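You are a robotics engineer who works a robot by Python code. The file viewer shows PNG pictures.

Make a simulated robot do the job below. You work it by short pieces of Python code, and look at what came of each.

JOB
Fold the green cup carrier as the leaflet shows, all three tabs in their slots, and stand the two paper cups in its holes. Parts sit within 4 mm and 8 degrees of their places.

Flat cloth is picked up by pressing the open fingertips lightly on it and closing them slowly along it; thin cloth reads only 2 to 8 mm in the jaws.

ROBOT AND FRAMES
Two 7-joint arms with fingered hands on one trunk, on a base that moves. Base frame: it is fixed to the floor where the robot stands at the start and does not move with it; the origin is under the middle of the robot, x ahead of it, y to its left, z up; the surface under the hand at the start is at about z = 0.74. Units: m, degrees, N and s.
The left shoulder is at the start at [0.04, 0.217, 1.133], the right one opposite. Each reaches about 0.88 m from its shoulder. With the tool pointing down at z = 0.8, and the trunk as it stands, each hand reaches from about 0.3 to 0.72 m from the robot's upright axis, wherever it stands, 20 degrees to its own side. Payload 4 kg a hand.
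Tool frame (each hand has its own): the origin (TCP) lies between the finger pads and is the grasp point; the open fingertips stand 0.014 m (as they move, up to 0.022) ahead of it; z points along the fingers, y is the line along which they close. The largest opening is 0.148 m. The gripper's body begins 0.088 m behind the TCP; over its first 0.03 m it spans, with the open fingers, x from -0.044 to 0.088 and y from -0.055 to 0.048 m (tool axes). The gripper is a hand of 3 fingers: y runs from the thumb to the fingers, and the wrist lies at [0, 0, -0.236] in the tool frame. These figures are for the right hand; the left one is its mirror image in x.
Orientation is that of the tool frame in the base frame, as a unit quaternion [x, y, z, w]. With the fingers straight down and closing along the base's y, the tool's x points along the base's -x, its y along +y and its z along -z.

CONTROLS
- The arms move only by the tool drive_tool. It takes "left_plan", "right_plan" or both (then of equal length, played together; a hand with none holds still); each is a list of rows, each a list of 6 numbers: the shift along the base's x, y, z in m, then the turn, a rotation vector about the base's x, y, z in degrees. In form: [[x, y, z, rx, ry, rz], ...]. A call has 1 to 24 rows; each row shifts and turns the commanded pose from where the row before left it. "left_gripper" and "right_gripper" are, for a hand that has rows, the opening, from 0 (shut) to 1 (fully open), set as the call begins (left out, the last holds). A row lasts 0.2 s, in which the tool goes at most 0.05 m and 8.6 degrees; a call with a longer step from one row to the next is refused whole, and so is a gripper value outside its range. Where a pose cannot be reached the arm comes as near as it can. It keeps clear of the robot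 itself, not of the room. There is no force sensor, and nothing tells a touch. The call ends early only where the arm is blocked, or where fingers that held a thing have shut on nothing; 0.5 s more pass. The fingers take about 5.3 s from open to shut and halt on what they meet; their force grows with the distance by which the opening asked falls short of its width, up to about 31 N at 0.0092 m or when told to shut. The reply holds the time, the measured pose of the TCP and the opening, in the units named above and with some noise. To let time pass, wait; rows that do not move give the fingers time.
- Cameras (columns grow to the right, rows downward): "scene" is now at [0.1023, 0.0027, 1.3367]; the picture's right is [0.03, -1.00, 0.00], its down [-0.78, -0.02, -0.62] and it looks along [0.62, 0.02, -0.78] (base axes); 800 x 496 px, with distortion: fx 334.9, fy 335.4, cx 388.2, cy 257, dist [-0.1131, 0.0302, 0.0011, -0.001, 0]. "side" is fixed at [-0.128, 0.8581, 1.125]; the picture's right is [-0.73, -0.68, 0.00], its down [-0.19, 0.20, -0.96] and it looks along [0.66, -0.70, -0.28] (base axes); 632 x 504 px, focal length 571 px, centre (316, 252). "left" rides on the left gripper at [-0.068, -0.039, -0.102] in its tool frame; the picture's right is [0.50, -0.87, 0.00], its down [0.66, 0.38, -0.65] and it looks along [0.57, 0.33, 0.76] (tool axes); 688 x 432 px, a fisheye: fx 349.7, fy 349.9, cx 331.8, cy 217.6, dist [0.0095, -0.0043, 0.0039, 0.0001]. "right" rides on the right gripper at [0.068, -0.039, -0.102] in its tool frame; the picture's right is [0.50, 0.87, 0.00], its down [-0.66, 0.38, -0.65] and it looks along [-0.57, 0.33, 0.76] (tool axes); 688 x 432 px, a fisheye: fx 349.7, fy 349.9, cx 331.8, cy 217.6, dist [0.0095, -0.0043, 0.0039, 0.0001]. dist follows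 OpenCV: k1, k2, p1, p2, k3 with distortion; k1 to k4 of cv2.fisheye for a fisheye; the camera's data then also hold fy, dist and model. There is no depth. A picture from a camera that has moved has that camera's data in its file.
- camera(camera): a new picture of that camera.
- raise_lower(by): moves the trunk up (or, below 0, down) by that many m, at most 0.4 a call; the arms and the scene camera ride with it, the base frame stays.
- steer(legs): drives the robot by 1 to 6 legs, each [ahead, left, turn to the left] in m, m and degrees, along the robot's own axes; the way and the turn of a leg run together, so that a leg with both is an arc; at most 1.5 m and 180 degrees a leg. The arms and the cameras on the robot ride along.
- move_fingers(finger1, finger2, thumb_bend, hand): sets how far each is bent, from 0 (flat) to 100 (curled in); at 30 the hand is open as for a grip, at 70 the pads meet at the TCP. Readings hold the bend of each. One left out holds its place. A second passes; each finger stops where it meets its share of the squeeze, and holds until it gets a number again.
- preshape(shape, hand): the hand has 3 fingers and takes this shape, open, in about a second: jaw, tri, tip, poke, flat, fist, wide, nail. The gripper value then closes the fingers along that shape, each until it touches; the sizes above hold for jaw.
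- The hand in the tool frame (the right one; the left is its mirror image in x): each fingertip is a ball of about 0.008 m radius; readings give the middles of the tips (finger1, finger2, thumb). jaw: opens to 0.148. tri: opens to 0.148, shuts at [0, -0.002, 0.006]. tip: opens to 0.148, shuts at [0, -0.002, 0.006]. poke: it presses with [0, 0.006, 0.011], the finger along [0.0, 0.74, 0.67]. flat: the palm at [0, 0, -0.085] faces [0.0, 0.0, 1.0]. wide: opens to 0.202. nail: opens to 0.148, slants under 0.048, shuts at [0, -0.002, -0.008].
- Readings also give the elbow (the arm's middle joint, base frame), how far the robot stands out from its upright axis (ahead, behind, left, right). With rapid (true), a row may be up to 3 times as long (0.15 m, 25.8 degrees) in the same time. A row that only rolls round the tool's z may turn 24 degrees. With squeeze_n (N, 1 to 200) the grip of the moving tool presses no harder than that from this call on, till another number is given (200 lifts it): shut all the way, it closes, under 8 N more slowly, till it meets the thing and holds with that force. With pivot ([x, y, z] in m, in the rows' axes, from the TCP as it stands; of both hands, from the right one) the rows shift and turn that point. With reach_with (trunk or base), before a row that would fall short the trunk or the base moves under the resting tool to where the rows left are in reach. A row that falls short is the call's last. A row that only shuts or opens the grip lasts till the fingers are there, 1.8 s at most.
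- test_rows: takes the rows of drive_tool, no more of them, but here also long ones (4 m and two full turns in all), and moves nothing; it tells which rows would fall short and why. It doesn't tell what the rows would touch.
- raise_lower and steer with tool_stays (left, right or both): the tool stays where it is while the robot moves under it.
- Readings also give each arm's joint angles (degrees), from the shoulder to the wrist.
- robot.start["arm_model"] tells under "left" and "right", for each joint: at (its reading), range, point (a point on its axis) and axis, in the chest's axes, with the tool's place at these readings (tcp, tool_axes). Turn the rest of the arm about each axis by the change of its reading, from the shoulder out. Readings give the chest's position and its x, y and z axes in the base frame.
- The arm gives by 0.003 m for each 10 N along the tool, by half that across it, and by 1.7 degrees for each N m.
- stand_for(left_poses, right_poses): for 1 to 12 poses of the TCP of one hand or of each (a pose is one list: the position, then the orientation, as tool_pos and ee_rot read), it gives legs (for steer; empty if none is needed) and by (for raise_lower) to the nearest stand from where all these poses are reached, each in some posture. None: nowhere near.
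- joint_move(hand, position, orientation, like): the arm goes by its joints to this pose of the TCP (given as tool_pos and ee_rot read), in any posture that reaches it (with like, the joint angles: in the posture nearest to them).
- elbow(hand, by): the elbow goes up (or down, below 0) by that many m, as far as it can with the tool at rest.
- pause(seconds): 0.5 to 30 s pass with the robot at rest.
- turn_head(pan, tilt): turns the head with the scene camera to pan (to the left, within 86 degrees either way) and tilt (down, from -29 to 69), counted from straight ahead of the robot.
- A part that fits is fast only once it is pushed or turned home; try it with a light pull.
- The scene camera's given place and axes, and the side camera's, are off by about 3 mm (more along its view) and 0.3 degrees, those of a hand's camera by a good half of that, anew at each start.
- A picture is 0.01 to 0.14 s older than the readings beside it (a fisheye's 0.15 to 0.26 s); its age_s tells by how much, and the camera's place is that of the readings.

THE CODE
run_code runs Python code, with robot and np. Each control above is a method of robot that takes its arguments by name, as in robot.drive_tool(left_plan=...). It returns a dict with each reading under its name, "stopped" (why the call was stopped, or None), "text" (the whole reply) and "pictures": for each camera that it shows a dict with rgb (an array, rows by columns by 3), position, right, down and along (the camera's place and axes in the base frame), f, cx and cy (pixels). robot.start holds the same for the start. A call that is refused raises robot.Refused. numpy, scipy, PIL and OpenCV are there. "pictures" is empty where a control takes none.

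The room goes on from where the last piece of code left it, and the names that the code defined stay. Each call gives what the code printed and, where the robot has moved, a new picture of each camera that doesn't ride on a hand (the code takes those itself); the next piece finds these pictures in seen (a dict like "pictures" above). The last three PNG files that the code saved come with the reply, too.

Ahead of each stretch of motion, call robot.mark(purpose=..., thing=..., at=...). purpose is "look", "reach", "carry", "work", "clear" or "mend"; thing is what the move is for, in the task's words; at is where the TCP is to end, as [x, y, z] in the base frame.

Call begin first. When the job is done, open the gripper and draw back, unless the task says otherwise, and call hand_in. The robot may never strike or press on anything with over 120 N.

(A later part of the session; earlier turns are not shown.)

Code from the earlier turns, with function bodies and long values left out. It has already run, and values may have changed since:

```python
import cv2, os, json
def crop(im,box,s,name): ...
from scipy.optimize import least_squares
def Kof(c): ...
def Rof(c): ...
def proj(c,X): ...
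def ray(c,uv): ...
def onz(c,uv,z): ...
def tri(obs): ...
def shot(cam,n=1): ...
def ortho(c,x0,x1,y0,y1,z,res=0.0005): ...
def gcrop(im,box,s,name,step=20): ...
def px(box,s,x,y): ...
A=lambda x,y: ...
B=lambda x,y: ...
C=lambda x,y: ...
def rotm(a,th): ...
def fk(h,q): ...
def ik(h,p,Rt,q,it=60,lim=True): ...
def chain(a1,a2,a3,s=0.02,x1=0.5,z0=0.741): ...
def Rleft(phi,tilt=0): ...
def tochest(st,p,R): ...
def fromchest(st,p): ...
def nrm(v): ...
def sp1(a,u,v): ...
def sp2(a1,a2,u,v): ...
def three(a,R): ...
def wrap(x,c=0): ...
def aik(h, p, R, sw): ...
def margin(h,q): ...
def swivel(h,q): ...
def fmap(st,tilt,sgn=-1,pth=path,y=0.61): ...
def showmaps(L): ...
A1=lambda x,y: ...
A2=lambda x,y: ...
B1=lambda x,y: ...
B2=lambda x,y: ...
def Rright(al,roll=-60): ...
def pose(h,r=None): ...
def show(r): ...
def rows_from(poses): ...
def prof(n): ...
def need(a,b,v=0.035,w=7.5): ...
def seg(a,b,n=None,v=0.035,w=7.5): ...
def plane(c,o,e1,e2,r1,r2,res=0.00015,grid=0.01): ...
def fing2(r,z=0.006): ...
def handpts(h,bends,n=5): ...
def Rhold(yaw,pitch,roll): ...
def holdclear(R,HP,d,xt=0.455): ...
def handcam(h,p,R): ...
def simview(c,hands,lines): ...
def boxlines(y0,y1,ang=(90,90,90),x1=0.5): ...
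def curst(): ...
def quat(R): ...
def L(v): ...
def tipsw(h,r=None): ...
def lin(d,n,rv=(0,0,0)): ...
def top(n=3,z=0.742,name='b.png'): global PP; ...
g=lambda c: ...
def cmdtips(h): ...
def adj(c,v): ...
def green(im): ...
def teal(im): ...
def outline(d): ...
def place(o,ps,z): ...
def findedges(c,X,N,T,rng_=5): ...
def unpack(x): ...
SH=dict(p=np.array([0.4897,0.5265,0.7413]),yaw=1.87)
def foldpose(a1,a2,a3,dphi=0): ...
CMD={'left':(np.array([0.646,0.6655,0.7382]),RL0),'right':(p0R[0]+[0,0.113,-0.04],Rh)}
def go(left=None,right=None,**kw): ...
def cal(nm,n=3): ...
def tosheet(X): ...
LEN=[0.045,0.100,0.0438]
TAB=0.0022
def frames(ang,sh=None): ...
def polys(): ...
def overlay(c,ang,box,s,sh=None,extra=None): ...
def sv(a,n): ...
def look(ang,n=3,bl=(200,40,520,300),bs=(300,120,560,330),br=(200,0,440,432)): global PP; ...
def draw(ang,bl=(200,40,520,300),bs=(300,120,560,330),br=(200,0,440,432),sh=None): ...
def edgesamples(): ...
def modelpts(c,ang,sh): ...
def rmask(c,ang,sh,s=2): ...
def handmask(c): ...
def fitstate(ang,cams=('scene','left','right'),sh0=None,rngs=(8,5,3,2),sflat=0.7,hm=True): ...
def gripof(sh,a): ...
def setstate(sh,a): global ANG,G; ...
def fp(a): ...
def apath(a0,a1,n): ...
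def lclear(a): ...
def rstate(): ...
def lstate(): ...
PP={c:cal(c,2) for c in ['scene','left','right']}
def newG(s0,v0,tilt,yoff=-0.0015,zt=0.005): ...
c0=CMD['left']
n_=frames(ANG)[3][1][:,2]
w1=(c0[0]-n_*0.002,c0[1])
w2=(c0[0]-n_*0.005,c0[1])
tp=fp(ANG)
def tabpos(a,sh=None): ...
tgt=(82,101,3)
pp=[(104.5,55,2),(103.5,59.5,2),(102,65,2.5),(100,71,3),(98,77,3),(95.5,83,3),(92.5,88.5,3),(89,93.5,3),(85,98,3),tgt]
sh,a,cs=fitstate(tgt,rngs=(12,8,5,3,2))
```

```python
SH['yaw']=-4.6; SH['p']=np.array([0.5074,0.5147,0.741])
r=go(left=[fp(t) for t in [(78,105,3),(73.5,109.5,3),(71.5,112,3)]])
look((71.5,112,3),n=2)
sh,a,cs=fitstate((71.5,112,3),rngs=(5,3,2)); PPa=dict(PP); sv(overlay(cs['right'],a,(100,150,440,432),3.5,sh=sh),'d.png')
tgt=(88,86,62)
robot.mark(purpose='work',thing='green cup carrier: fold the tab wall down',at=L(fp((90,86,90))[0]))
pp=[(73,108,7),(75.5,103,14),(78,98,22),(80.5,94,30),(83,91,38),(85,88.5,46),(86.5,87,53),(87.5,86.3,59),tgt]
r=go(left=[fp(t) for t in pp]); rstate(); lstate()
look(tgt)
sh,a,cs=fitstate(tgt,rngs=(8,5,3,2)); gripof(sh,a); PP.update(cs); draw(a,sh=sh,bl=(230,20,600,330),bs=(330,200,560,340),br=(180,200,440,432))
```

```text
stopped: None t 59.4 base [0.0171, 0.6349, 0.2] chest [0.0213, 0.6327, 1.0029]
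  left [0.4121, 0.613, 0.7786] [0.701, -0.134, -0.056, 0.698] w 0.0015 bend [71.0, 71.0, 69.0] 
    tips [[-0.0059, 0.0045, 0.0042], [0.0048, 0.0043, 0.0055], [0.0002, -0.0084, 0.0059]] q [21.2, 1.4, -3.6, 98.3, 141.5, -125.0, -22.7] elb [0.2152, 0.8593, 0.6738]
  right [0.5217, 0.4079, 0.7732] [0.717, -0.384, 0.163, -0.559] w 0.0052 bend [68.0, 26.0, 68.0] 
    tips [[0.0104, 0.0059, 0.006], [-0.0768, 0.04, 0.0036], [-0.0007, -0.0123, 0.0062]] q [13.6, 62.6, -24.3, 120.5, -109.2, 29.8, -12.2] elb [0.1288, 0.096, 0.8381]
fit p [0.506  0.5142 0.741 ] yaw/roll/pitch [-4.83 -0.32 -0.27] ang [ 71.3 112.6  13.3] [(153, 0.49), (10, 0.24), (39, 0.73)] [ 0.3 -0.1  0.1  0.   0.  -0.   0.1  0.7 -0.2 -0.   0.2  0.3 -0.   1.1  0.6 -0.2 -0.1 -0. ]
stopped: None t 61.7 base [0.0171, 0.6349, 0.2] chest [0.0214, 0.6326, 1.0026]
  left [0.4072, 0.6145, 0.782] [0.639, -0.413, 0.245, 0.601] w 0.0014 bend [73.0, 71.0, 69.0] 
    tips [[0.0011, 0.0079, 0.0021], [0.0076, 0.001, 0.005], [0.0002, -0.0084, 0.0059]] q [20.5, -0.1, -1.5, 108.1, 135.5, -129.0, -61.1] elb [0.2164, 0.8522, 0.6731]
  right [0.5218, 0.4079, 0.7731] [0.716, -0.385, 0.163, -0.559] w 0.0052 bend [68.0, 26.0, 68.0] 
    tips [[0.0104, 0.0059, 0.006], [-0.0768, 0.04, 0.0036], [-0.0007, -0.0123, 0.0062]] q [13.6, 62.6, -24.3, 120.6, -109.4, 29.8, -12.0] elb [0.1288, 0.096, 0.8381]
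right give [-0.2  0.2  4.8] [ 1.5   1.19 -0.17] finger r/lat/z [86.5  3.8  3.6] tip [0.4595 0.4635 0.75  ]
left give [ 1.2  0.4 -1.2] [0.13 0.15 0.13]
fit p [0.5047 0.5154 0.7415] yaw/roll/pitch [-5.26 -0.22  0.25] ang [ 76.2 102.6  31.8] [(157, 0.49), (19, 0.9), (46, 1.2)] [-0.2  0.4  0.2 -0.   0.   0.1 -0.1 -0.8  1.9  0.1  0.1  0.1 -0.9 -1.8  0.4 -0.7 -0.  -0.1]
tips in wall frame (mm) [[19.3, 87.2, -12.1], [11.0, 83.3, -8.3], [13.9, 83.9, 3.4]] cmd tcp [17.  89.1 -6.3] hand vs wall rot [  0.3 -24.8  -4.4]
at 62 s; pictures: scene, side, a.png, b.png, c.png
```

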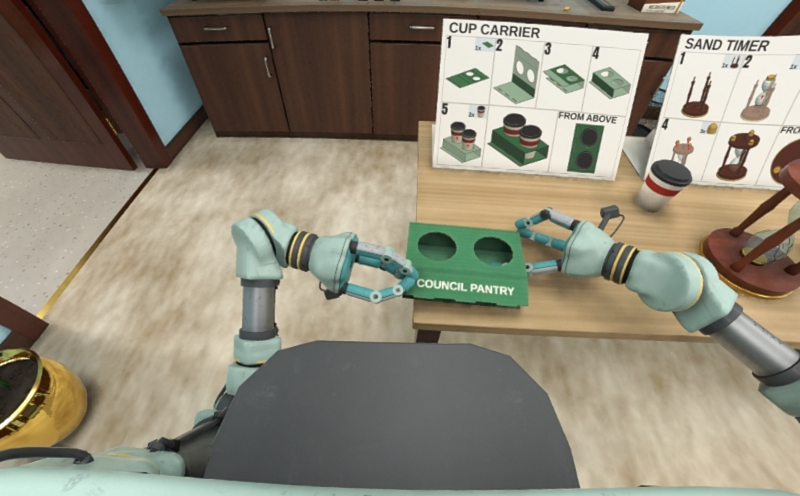

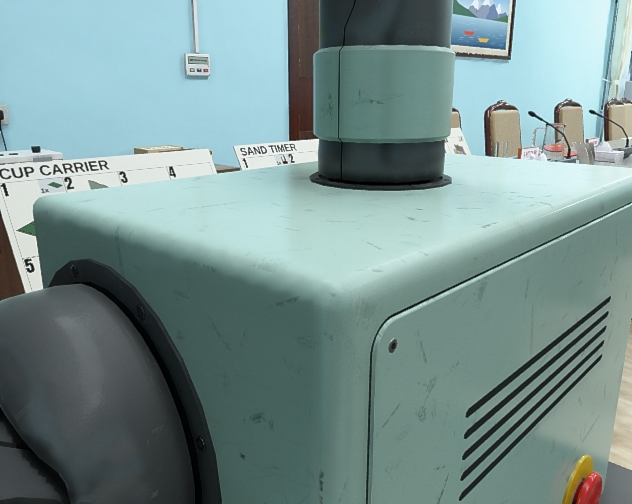

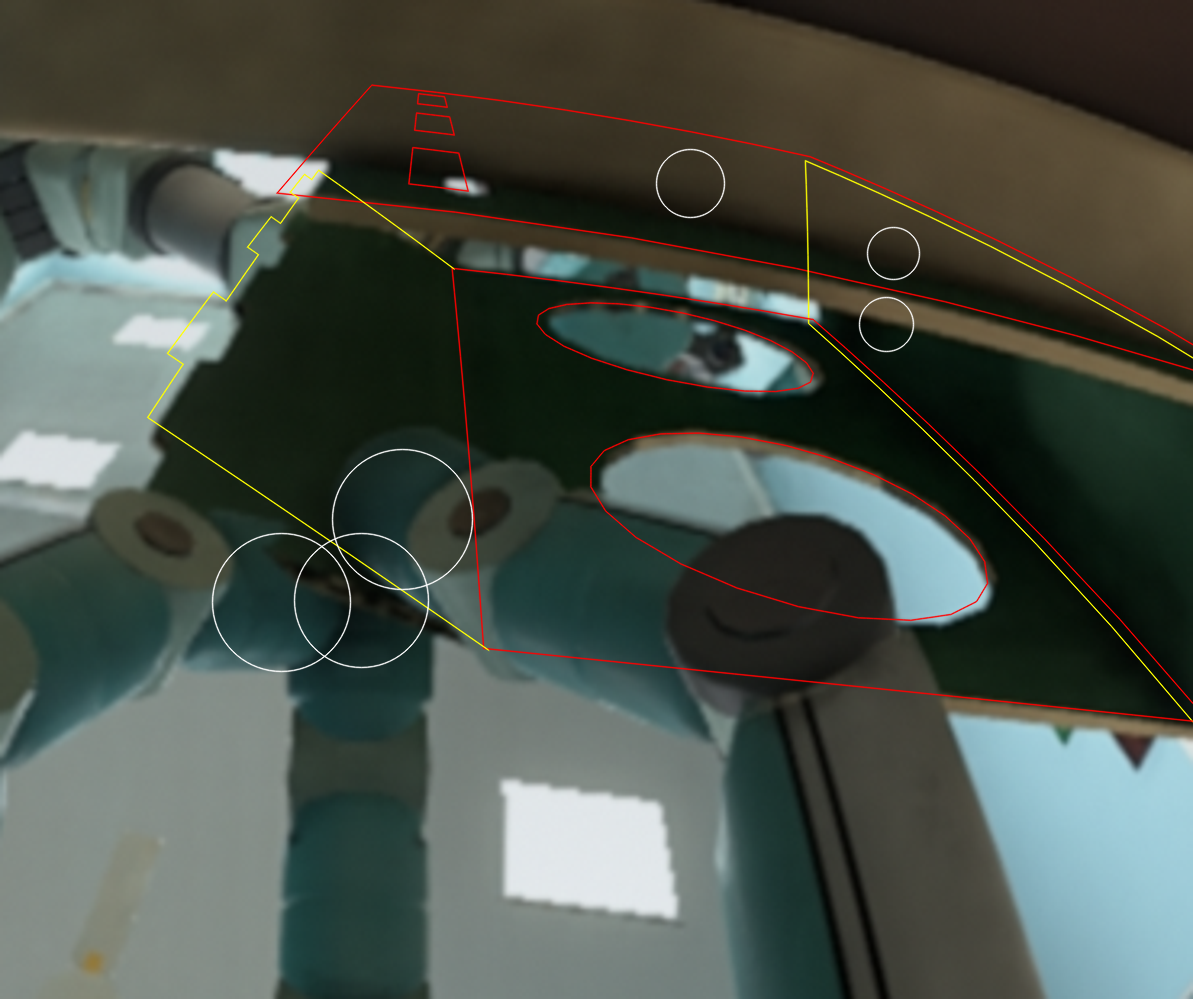

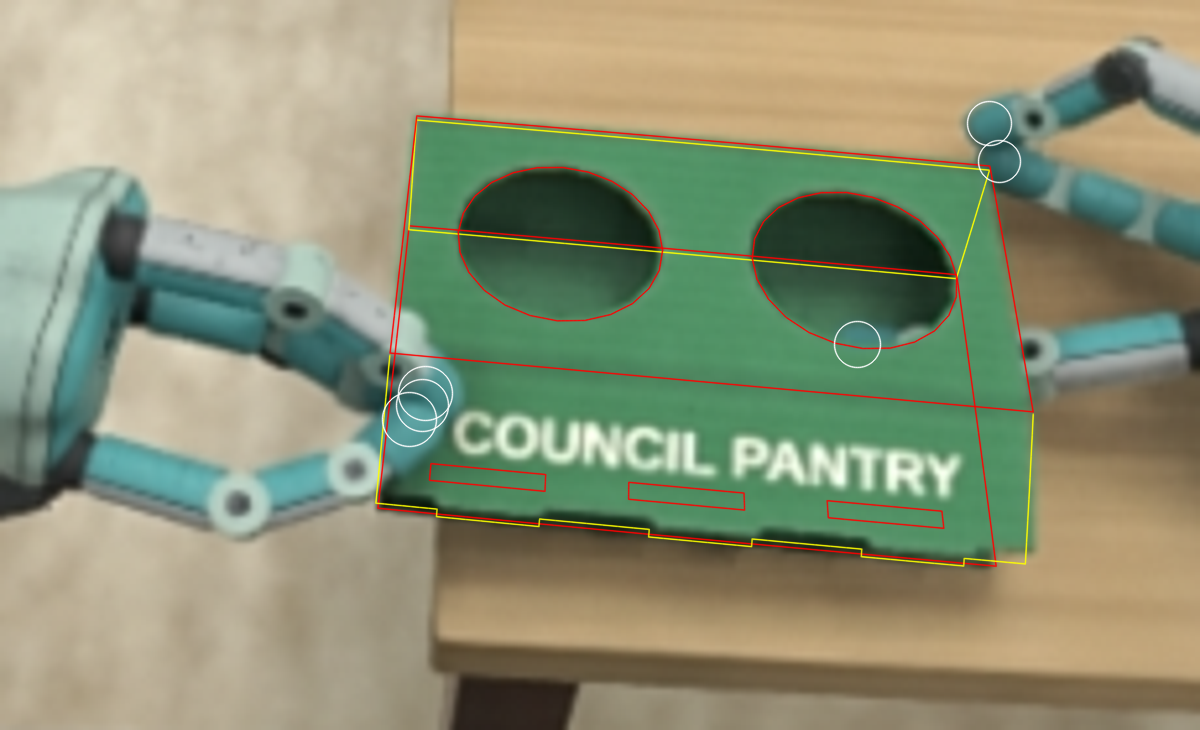

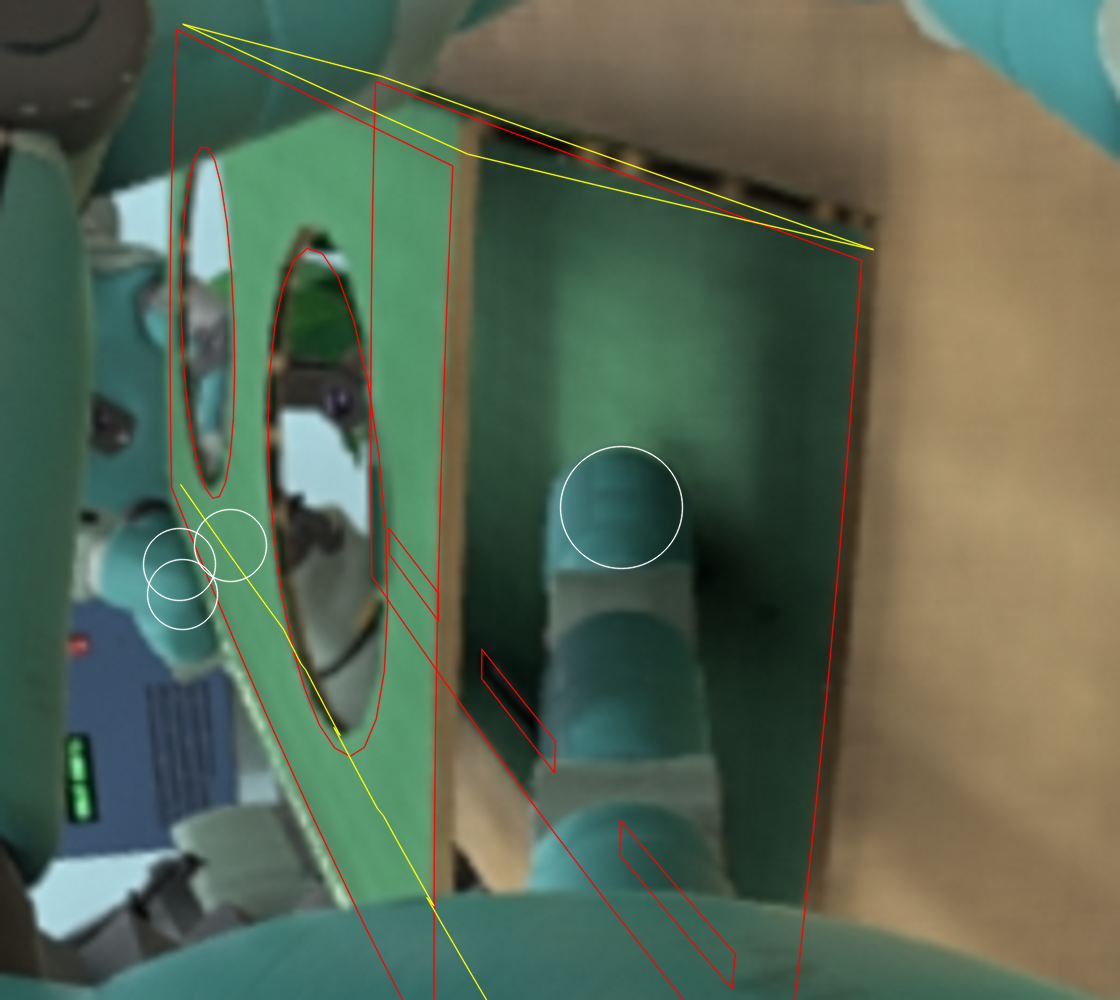

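```python
def findedges(c,X,N,T,rng_=5):
    F=c['rgb'].astype(np.float32); uv=proj(c,X); t=proj(c,X+T*1e-3)-uv; n=np.c_[-t[:,1],t[:,0]]; n/=np.linalg.norm(n,axis=1)[:,None]
    n*=np.sign(((proj(c,X+N*1e-3)-uv)*n).sum(1))[:,None]
    cut=((c['position']-X)*N).sum(1)/np.linalg.norm(c['position']-X,axis=1)>0.15
    s=np.arange(-rng_-3,rng_+3.01,0.25); out=[]
    for i in range(len(X)):
        q=uv[i]+s[:,None]*n[i]
        if q.min()<1 or q[:,0].max()>F.shape[1]-2 or q[:,1].max()>F.shape[0]-2: continue
        pr=cv2.remap(F,q[None,:,0].astype(np.float32),q[None,:,1].astype(np.float32),cv2.INTER_LINEAR)[0]
        g=(pr[:,1]-np.maximum(pr[:,0],pr[:,2]*1.03))/(pr.mean(1)+6); gg=(pr[:,1]-pr[:,0])/(pr.mean(1)+6)
        if cut[i]: d=(gg[:-12]-gg[12:])*(g[:-12]>0.08)
        else: d=np.linalg.norm(np.sqrt(pr[:-12])-np.sqrt(pr[12:]),axis=1)*(g[:-12]>0.08)
        k=d[6:-6].argmax()+12
        if g[k-12:k-7].mean()<0.12 or g[k+8:k+13].mean()>0.07: continue
        if cut[i]:
            f=pr[:,1]-pr[:,0]; hi,lo=f[k-12:k-7].mean(),f[k+8:k+13].mean()
            if hi-lo<5 or lo>3: continue
        else:
            ci,co=pr[k-12:k-7].mean(0),pr[k+8:k+13].mean(0)
            if np.linalg.norm(ci-co)<15: continue
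            f=pr@(ci-co); hi,lo=ci@(ci-co),co@(ci-co)
        w=f[k-10:k+11]; e=s[k-10]+0.25*(np.clip((w-lo)/(hi-lo),0,1).sum()-0.5)
        out.append((i,uv[i]+e*n[i],n[i]))
    if not out: return np.zeros(0,int),np.zeros((0,2)),np.zeros((0,2))
    return np.array([o[0] for o in out]),np.array([o[1] for o in out]),np.array([o[2] for o in out])
def bright(c,g=0.6):
    c=dict(c); c['rgb']=(255*(c['rgb']/255.)**g).astype(np.uint8); return c
def draw(ang,bl=(230,20,600,330),bs=(330,200,560,340),br=(180,200,440,432),sh=None):
    ex=np.vstack([tipsw('left'),tipsw('right')])
    for nm,b,f in (('left',bl,'a.png'),('scene',bs,'b.png'),('right',br,'c.png')):
        s=min(1200/(b[2]-b[0]),900/(b[3]-b[1])); sv(overlay(bright(PP[nm],0.55 if nm=='left' else 0.8),ang,b,s,sh=sh,extra=ex),f)
PP={c:cal(c,4) for c in ['scene','left','right']}
sh,a,cs=fitstate((77,101,18),rngs=(12,8,5,3,2),sflat=0.3); gripof(sh,a); PP.update(cs); draw(a,sh=sh)
```

```text
fit p [0.5065 0.5156 0.7416] yaw/roll/pitch [-5.    0.06  0.99] ang [ 76.  102.6  16.6] [(145, 0.39), (84, 0.98), (58, 1.13)] [ 0.1  0.   0.2 -0.   0.   0.  -1.6 -0.9 -0.9 -0.  -0.  -0.  -0.4 -1.1 -0.5  0.1 -0.1 -0.7]
tips in wall frame (mm) [[22.6, 87.6, -7.6], [13.7, 83.6, -5.9], [13.5, 84.2, 6.1]] cmd tcp [18.9 89.4 -2.5] hand vs wall rot [  1.2 -39.4  -4.3]
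at 62 s; pictures: a.png, b.png, c.png
```

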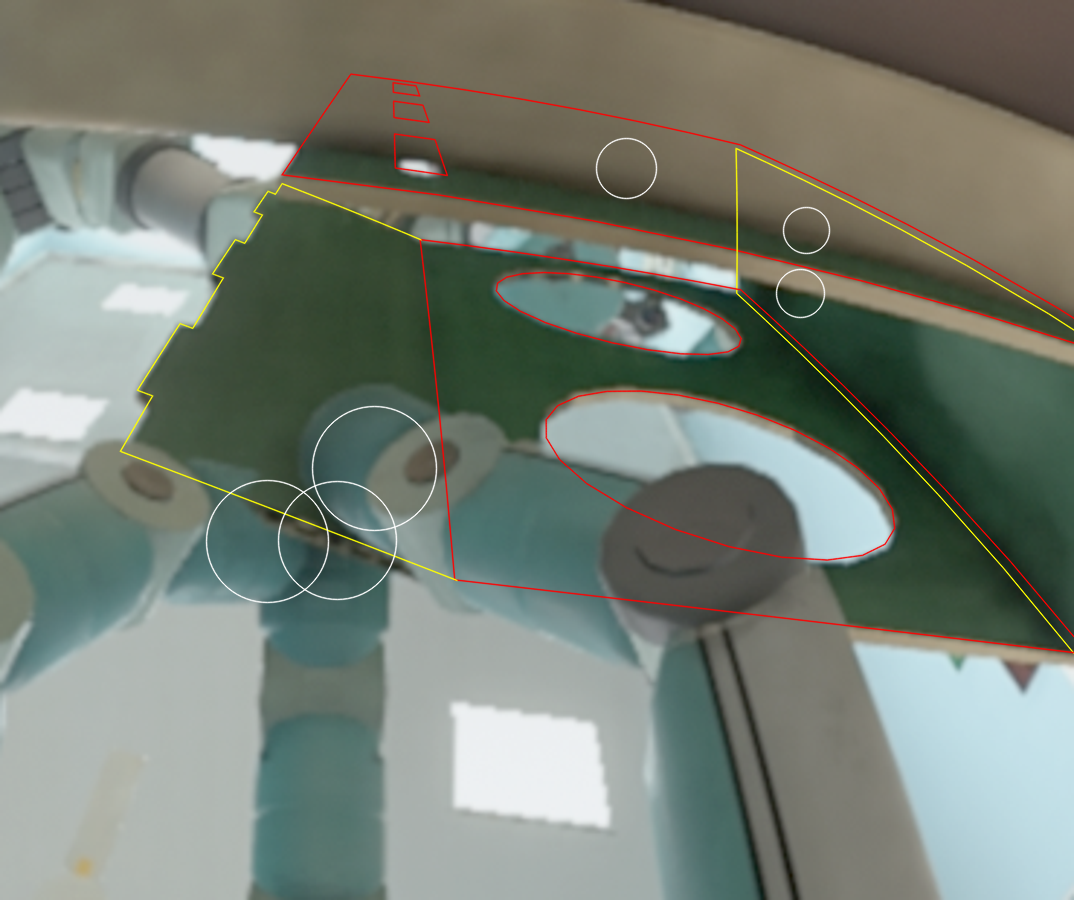

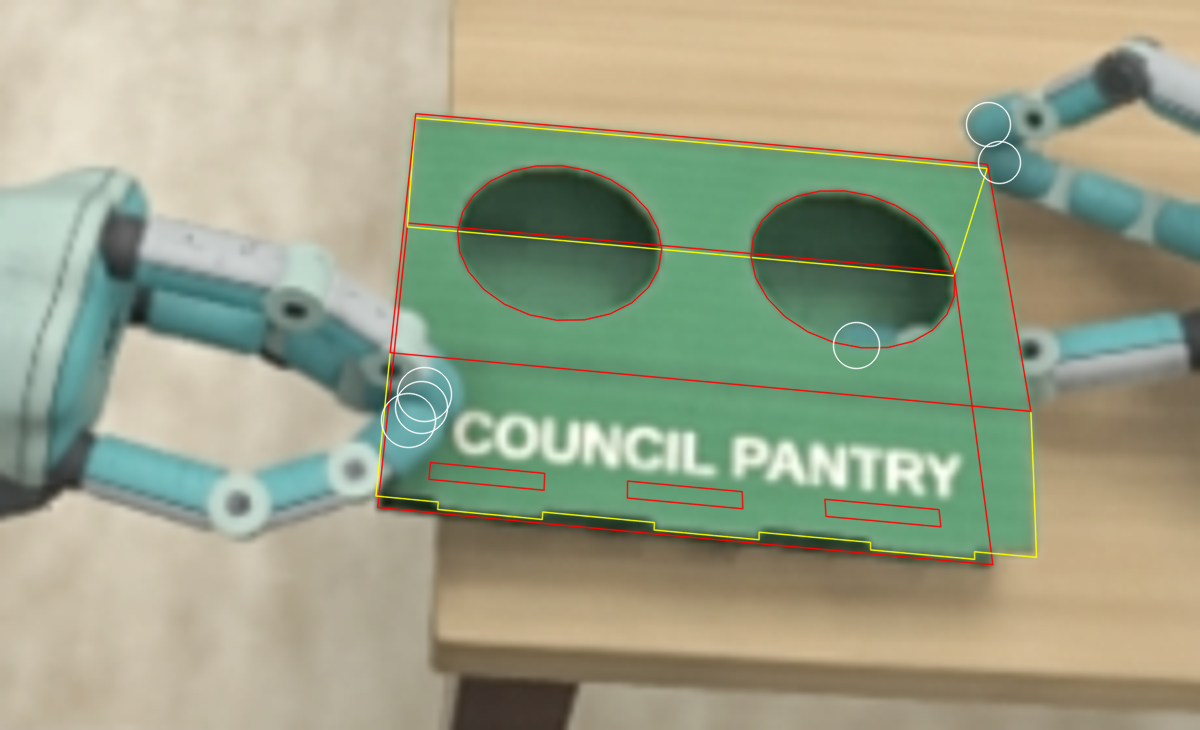

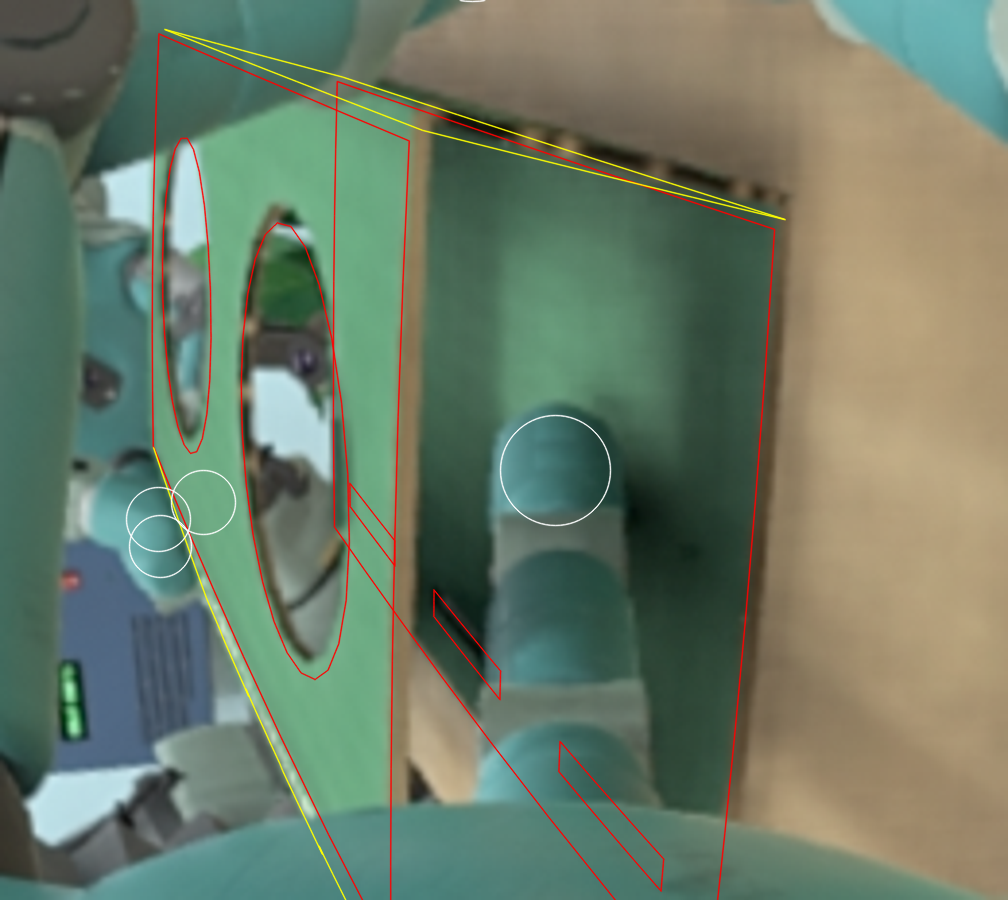

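```python
SH['yaw']=-4.8; SH['p']=np.array([0.507,0.515,0.741])
G=(np.array([0.0180,0.0895,-0.002]),Rleft(15,6))
tp=fp((88,88,11))
robot.mark(purpose='mend',thing='tab wall of the green cup carrier: widen the grip',at=L(tp[0]))
r=go(left=seg(CMD['left'],tp,w=8)[1:],squeeze_n=30)
r=robot.move_fingers(finger1=64.5,finger2=62,thumb_bend=75,hand='left'); show(r); lstate()
look((88,86,18))
sh,a,cs=fitstate((88,86,20),rngs=(12,8,5,3,2),sflat=0.3); gripof(sh,a); PP.update(cs); draw(a,sh=sh)
```

```text
stopped: None t 63.5 base [0.0171, 0.6349, 0.2] chest [0.0214, 0.6327, 1.0031]
  left [0.3987, 0.6132, 0.7926] [0.691, -0.204, 0.068, 0.69] w 0.0018 bend [73.0, 71.0, 69.0] 
    tips [[0.0014, 0.0073, 0.002], [0.0076, 0.001, 0.005], [-0.0001, -0.0074, 0.0045]] q [18.1, 3.9, -4.9, 107.7, 135.4, -115.8, -38.5] elb [0.1958, 0.8734, 0.6663]
  right [0.5218, 0.408, 0.7731] [0.716, -0.385, 0.163, -0.559] w 0.0052 bend [68.0, 26.0, 68.0] 
    tips [[0.0104, 0.0059, 0.006], [-0.0768, 0.04, 0.0036], [-0.0007, -0.0123, 0.0062]] q [13.5, 62.6, -24.3, 120.5, -109.3, 29.8, -12.2] elb [0.1288, 0.096, 0.8381]
stopped: None t 64.6 base [0.0171, 0.6349, 0.2] chest [0.0216, 0.6324, 1.0031]
  left [0.3989, 0.6127, 0.7921] [0.692, -0.201, 0.065, 0.69] w 0.0112 bend [62.0, 61.0, 73.0] 
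    tips [[-0.0193, 0.0151, 0.0056], [0.025, 0.0069, 0.0029], [0.0005, -0.0023, 0.0035]] q [18.0, 3.8, -5.0, 107.7, 135.2, -115.7, -38.2] elb [0.1973, 0.8715, 0.6657]
  right [0.5219, 0.408, 0.773] [0.716, -0.385, 0.163, -0.559] w 0.0052 bend [68.0, 26.0, 68.0] 
    tips [[0.0104, 0.0059, 0.006], [-0.0766, 0.0397, 0.0039], [-0.0007, -0.0123, 0.0062]] q [13.5, 62.5, -24.3, 120.6, -109.6, 29.8, -11.9] elb [0.1281, 0.0977, 0.8374]
left give [ 0.3 -1.2 -0.6] [ 0.05  0.31 -0.44]
fit p [0.5056 0.5153 0.7421] yaw/roll/pitch [-5.03  0.16  0.22] ang [91.5 82.6 13.4] [(148, 0.42), (65, 1.35), (82, 0.72)] [ 0.4 -0.3  0.3  0.   0.   0.   0.1 -1.4 -7.3 -0.3  0.  -0.6 -0.4  0.6  0.7 -0.2 -0.3 -0.3]
tips in wall frame (mm) [[37.3, 84.4, -6.7], [-7.7, 82.3, -9.5], [13.8, 84.3, 5.4]] cmd tcp [14.8 89.   2.5] hand vs wall rot [  1.2 -14.2  -9.2]
at 65 s; pictures: scene, side, a.png, b.png, c.png
```

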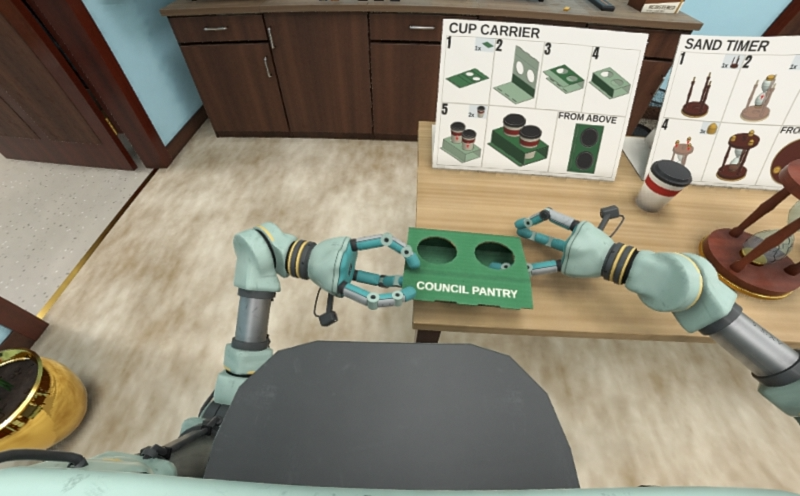

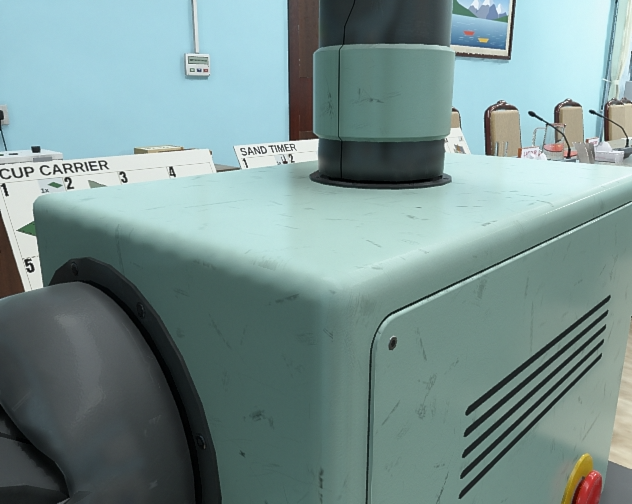

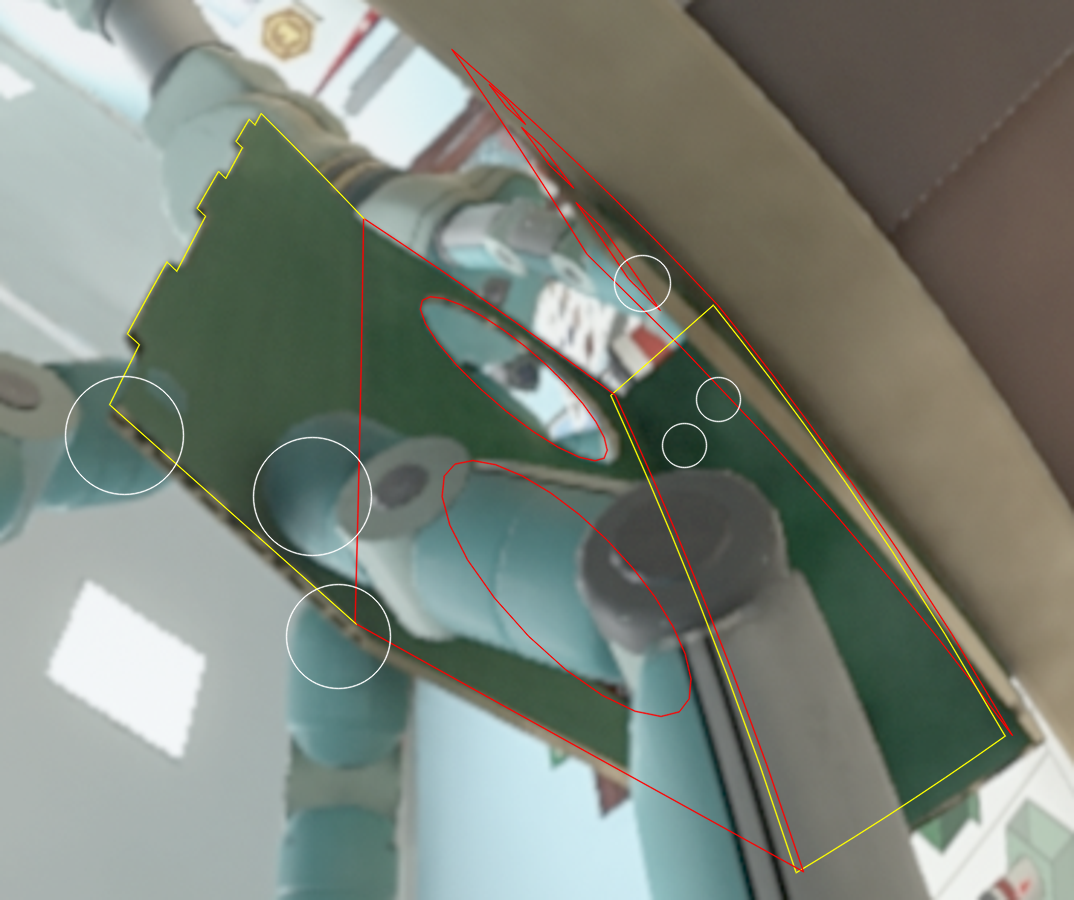

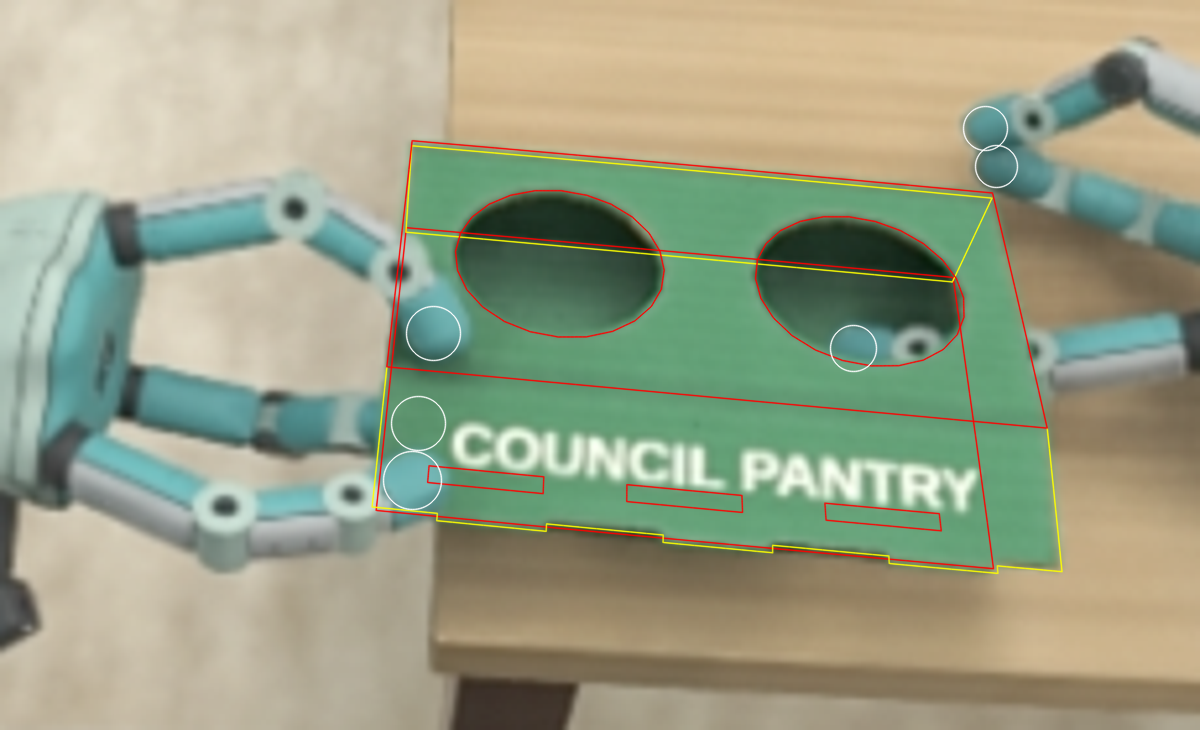

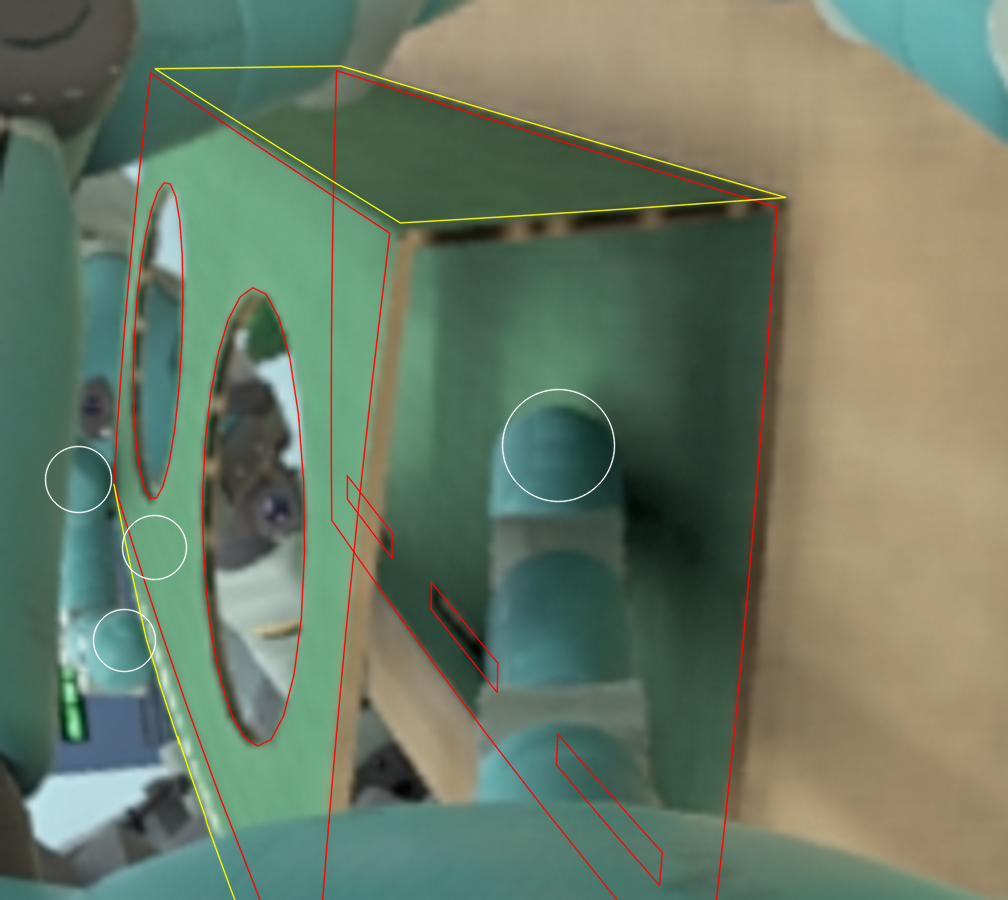

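```python
import inspect
def fitstate(ang,cams=('scene','left','right'),sh0=None,rngs=(10,6,4,3,2),sflat=0.2,hm=True):
    sh0=sh0 or SH; HM={n_:handmask(PP[n_])*hm for n_ in cams}
    sig=np.r_[6,6,0.6,3,sflat,sflat,30,30,30,np.concatenate([[.5,.5,.5,.05,.05,.05] if n_ in('scene','side') else [1,1,1,.2,.2,.2] for n_ in cams])]
    def un(x):
        return dict(p=sh0['p']+x[:3]*1e-3,yaw=sh0['yaw']+x[3],roll=x[4],pitch=x[5]),np.array(ang)+x[6:9],[adj(PP[n_],x[9+6*i:15+6*i]) for i,n_ in enumerate(cams)]
    x=np.zeros(len(sig))
    for rg in rngs:
        sh,a,cs=un(x); ob=[]
        for c,n_ in zip(cs,cams):
            X,N,T=modelpts(c,a,sh); M=rmask(c,a,sh); i,uv,n=findedges(c,X,N,T,rg if n_ in('left','right') else max(2,rg//2))
            if len(i):
                u0=proj(c,X[i]); at=lambda q:M[np.clip((q[:,1]*2+1).astype(int),0,M.shape[0]-1),np.clip((q[:,0]*2+1).astype(int),0,M.shape[1]-1)]
                ok=(at(u0+2*n)==0)&(at(u0+4.5*n)==0)&(at(u0-2*n)==1)&(at(u0-4*n)==1)&(HM[n_][uv[:,1].astype(int),uv[:,0].astype(int)]==0)
                if c['position'][2]<0.75: ok&=~((X[i,2]<0.75)&(X[i,1]<0.6))
                i,uv,n=i[ok],uv[ok],n[ok]
            ob.append((i,uv,n))
        def res(x,parts=False):
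            sh,a,cs=un(x); rs=[((proj(c,modelpts(c,a,sh)[0][i])-uv)*n).sum(1) for c,(i,uv,n) in zip(cs,ob)]
            if parts: return rs
            e=np.concatenate(rs); sc=max(0.7,rg/4)
            return np.r_[np.sign(e)*sc*np.sqrt(np.log1p((e/sc)**2))/0.9,x/sig]
        x=least_squares(res,x,max_nfev=15).x
    sh,a,cs=un(x)
    print('fit p',sh['p'],'yaw/roll/pitch',np.round([sh['yaw'],sh['roll'],sh['pitch']],2),'ang',np.round(a,1),[(len(r_),round(float(r_.std()),2)) for r_ in res(x,True) if len(r_)],np.round(x[9:],1),'tab',tabpos(a,sh))
    return sh,a,dict(zip(cams,cs))
PP={c:cal(c,3) for c in ['scene','left','right']}
sh,a,cs=fitstate((91,83,14)); G=gripof(sh,a); ANG=a
G0=G; G=(G[0],Rleft(17,6)); tgt=(87,87,42)
print(lclear(tgt))
robot.mark(purpose='work',thing='green cup carrier: fold the tab wall down',at=L(fp((88,84,90))[0]))
r=go(left=seg(CMD['left'],fp(tgt),7)[1:]); lstate(); rstate()
look(tgt)
sh,a,cs=fitstate(tgt,rngs=(14,10,6,4,2)); gripof(sh,a); PP.update(cs); draw(a,sh=sh)
```

```text
fit p [0.5063 0.5153 0.7411] yaw/roll/pitch [-5.1  -0.03  0.05] ang [92.1 81.6 15.2] [(148, 0.44), (57, 0.46), (83, 0.71)] [ 0.2 -0.2  0.2  0.   0.   0.  -0.5 -0.8 -0.8  0.2  0.   0.  -0.8  0.2  0.1 -0.1 -0.  -0.1] tab [-146.5   48.9]
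tips in wall frame (mm) [[37.8, 83.9, -7.9], [-7.3, 81.8, -9.7], [14.5, 83.9, 4.7]] cmd tcp [15.5 88.6  1.8] hand vs wall rot [  0.9 -13.1  -9.2]
[np.float64(22.6), np.float64(71.7), np.float64(5.6)]
stopped: None t 66.6 base [0.0171, 0.6349, 0.2] chest [0.0216, 0.6326, 1.0031]
  left [0.4073, 0.6129, 0.7859] [0.634, -0.375, 0.254, 0.627] w 0.0123 bend [60.0, 61.0, 74.0] 
    tips [[-0.021, 0.0149, 0.0053], [0.0263, 0.0069, 0.0027], [0.0, -0.0011, 0.0026]] q [18.2, 0.4, -1.6, 108.3, 133.2, -121.8, -64.7] elb [0.2016, 0.8489, 0.6643]
  right [0.5219, 0.408, 0.773] [0.716, -0.385, 0.163, -0.559] w 0.0052 bend [68.0, 26.0, 68.0] 
    tips [[0.0104, 0.0059, 0.006], [-0.0766, 0.0397, 0.0039], [-0.0007, -0.0123, 0.0062]] q [13.5, 62.6, -24.3, 120.6, -109.5, 29.8, -12.0] elb [0.1281, 0.0977, 0.8374]
left give [1.1 0.5 0.1] [ 0.11  0.18 -0.12]
right give [-0.1  0.3  4.7] [ 1.5   1.19 -0.17] finger r/lat/z [86.2  3.9  3.9] tip [0.46   0.4637 0.7501]
fit p [0.5058 0.5157 0.7409] yaw/roll/pitch [-5.12  0.04 -0.1 ] ang [91.7 80.5 54.3] [(132, 0.36), (77, 1.17), (76, 0.73)] [ 0.1 -0.3  0.1  0.   0.   0.  -0.5 -1.1 -0.8  0.3  0.   0.  -1.   0.5 -0.3 -0.1  0.  -0. ] tab [-132.1   25.2]
tips in wall frame (mm) [[37.4, 84.9, -7.6], [-10.5, 82.6, -4.9], [14.6, 85.5, 5.9]] cmd tcp [15.2 87.4  4.1] hand vs wall rot [ 0.3 -6.6 -9.2]
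at 67 s; pictures: scene, side, a.png, b.png, c.png
```

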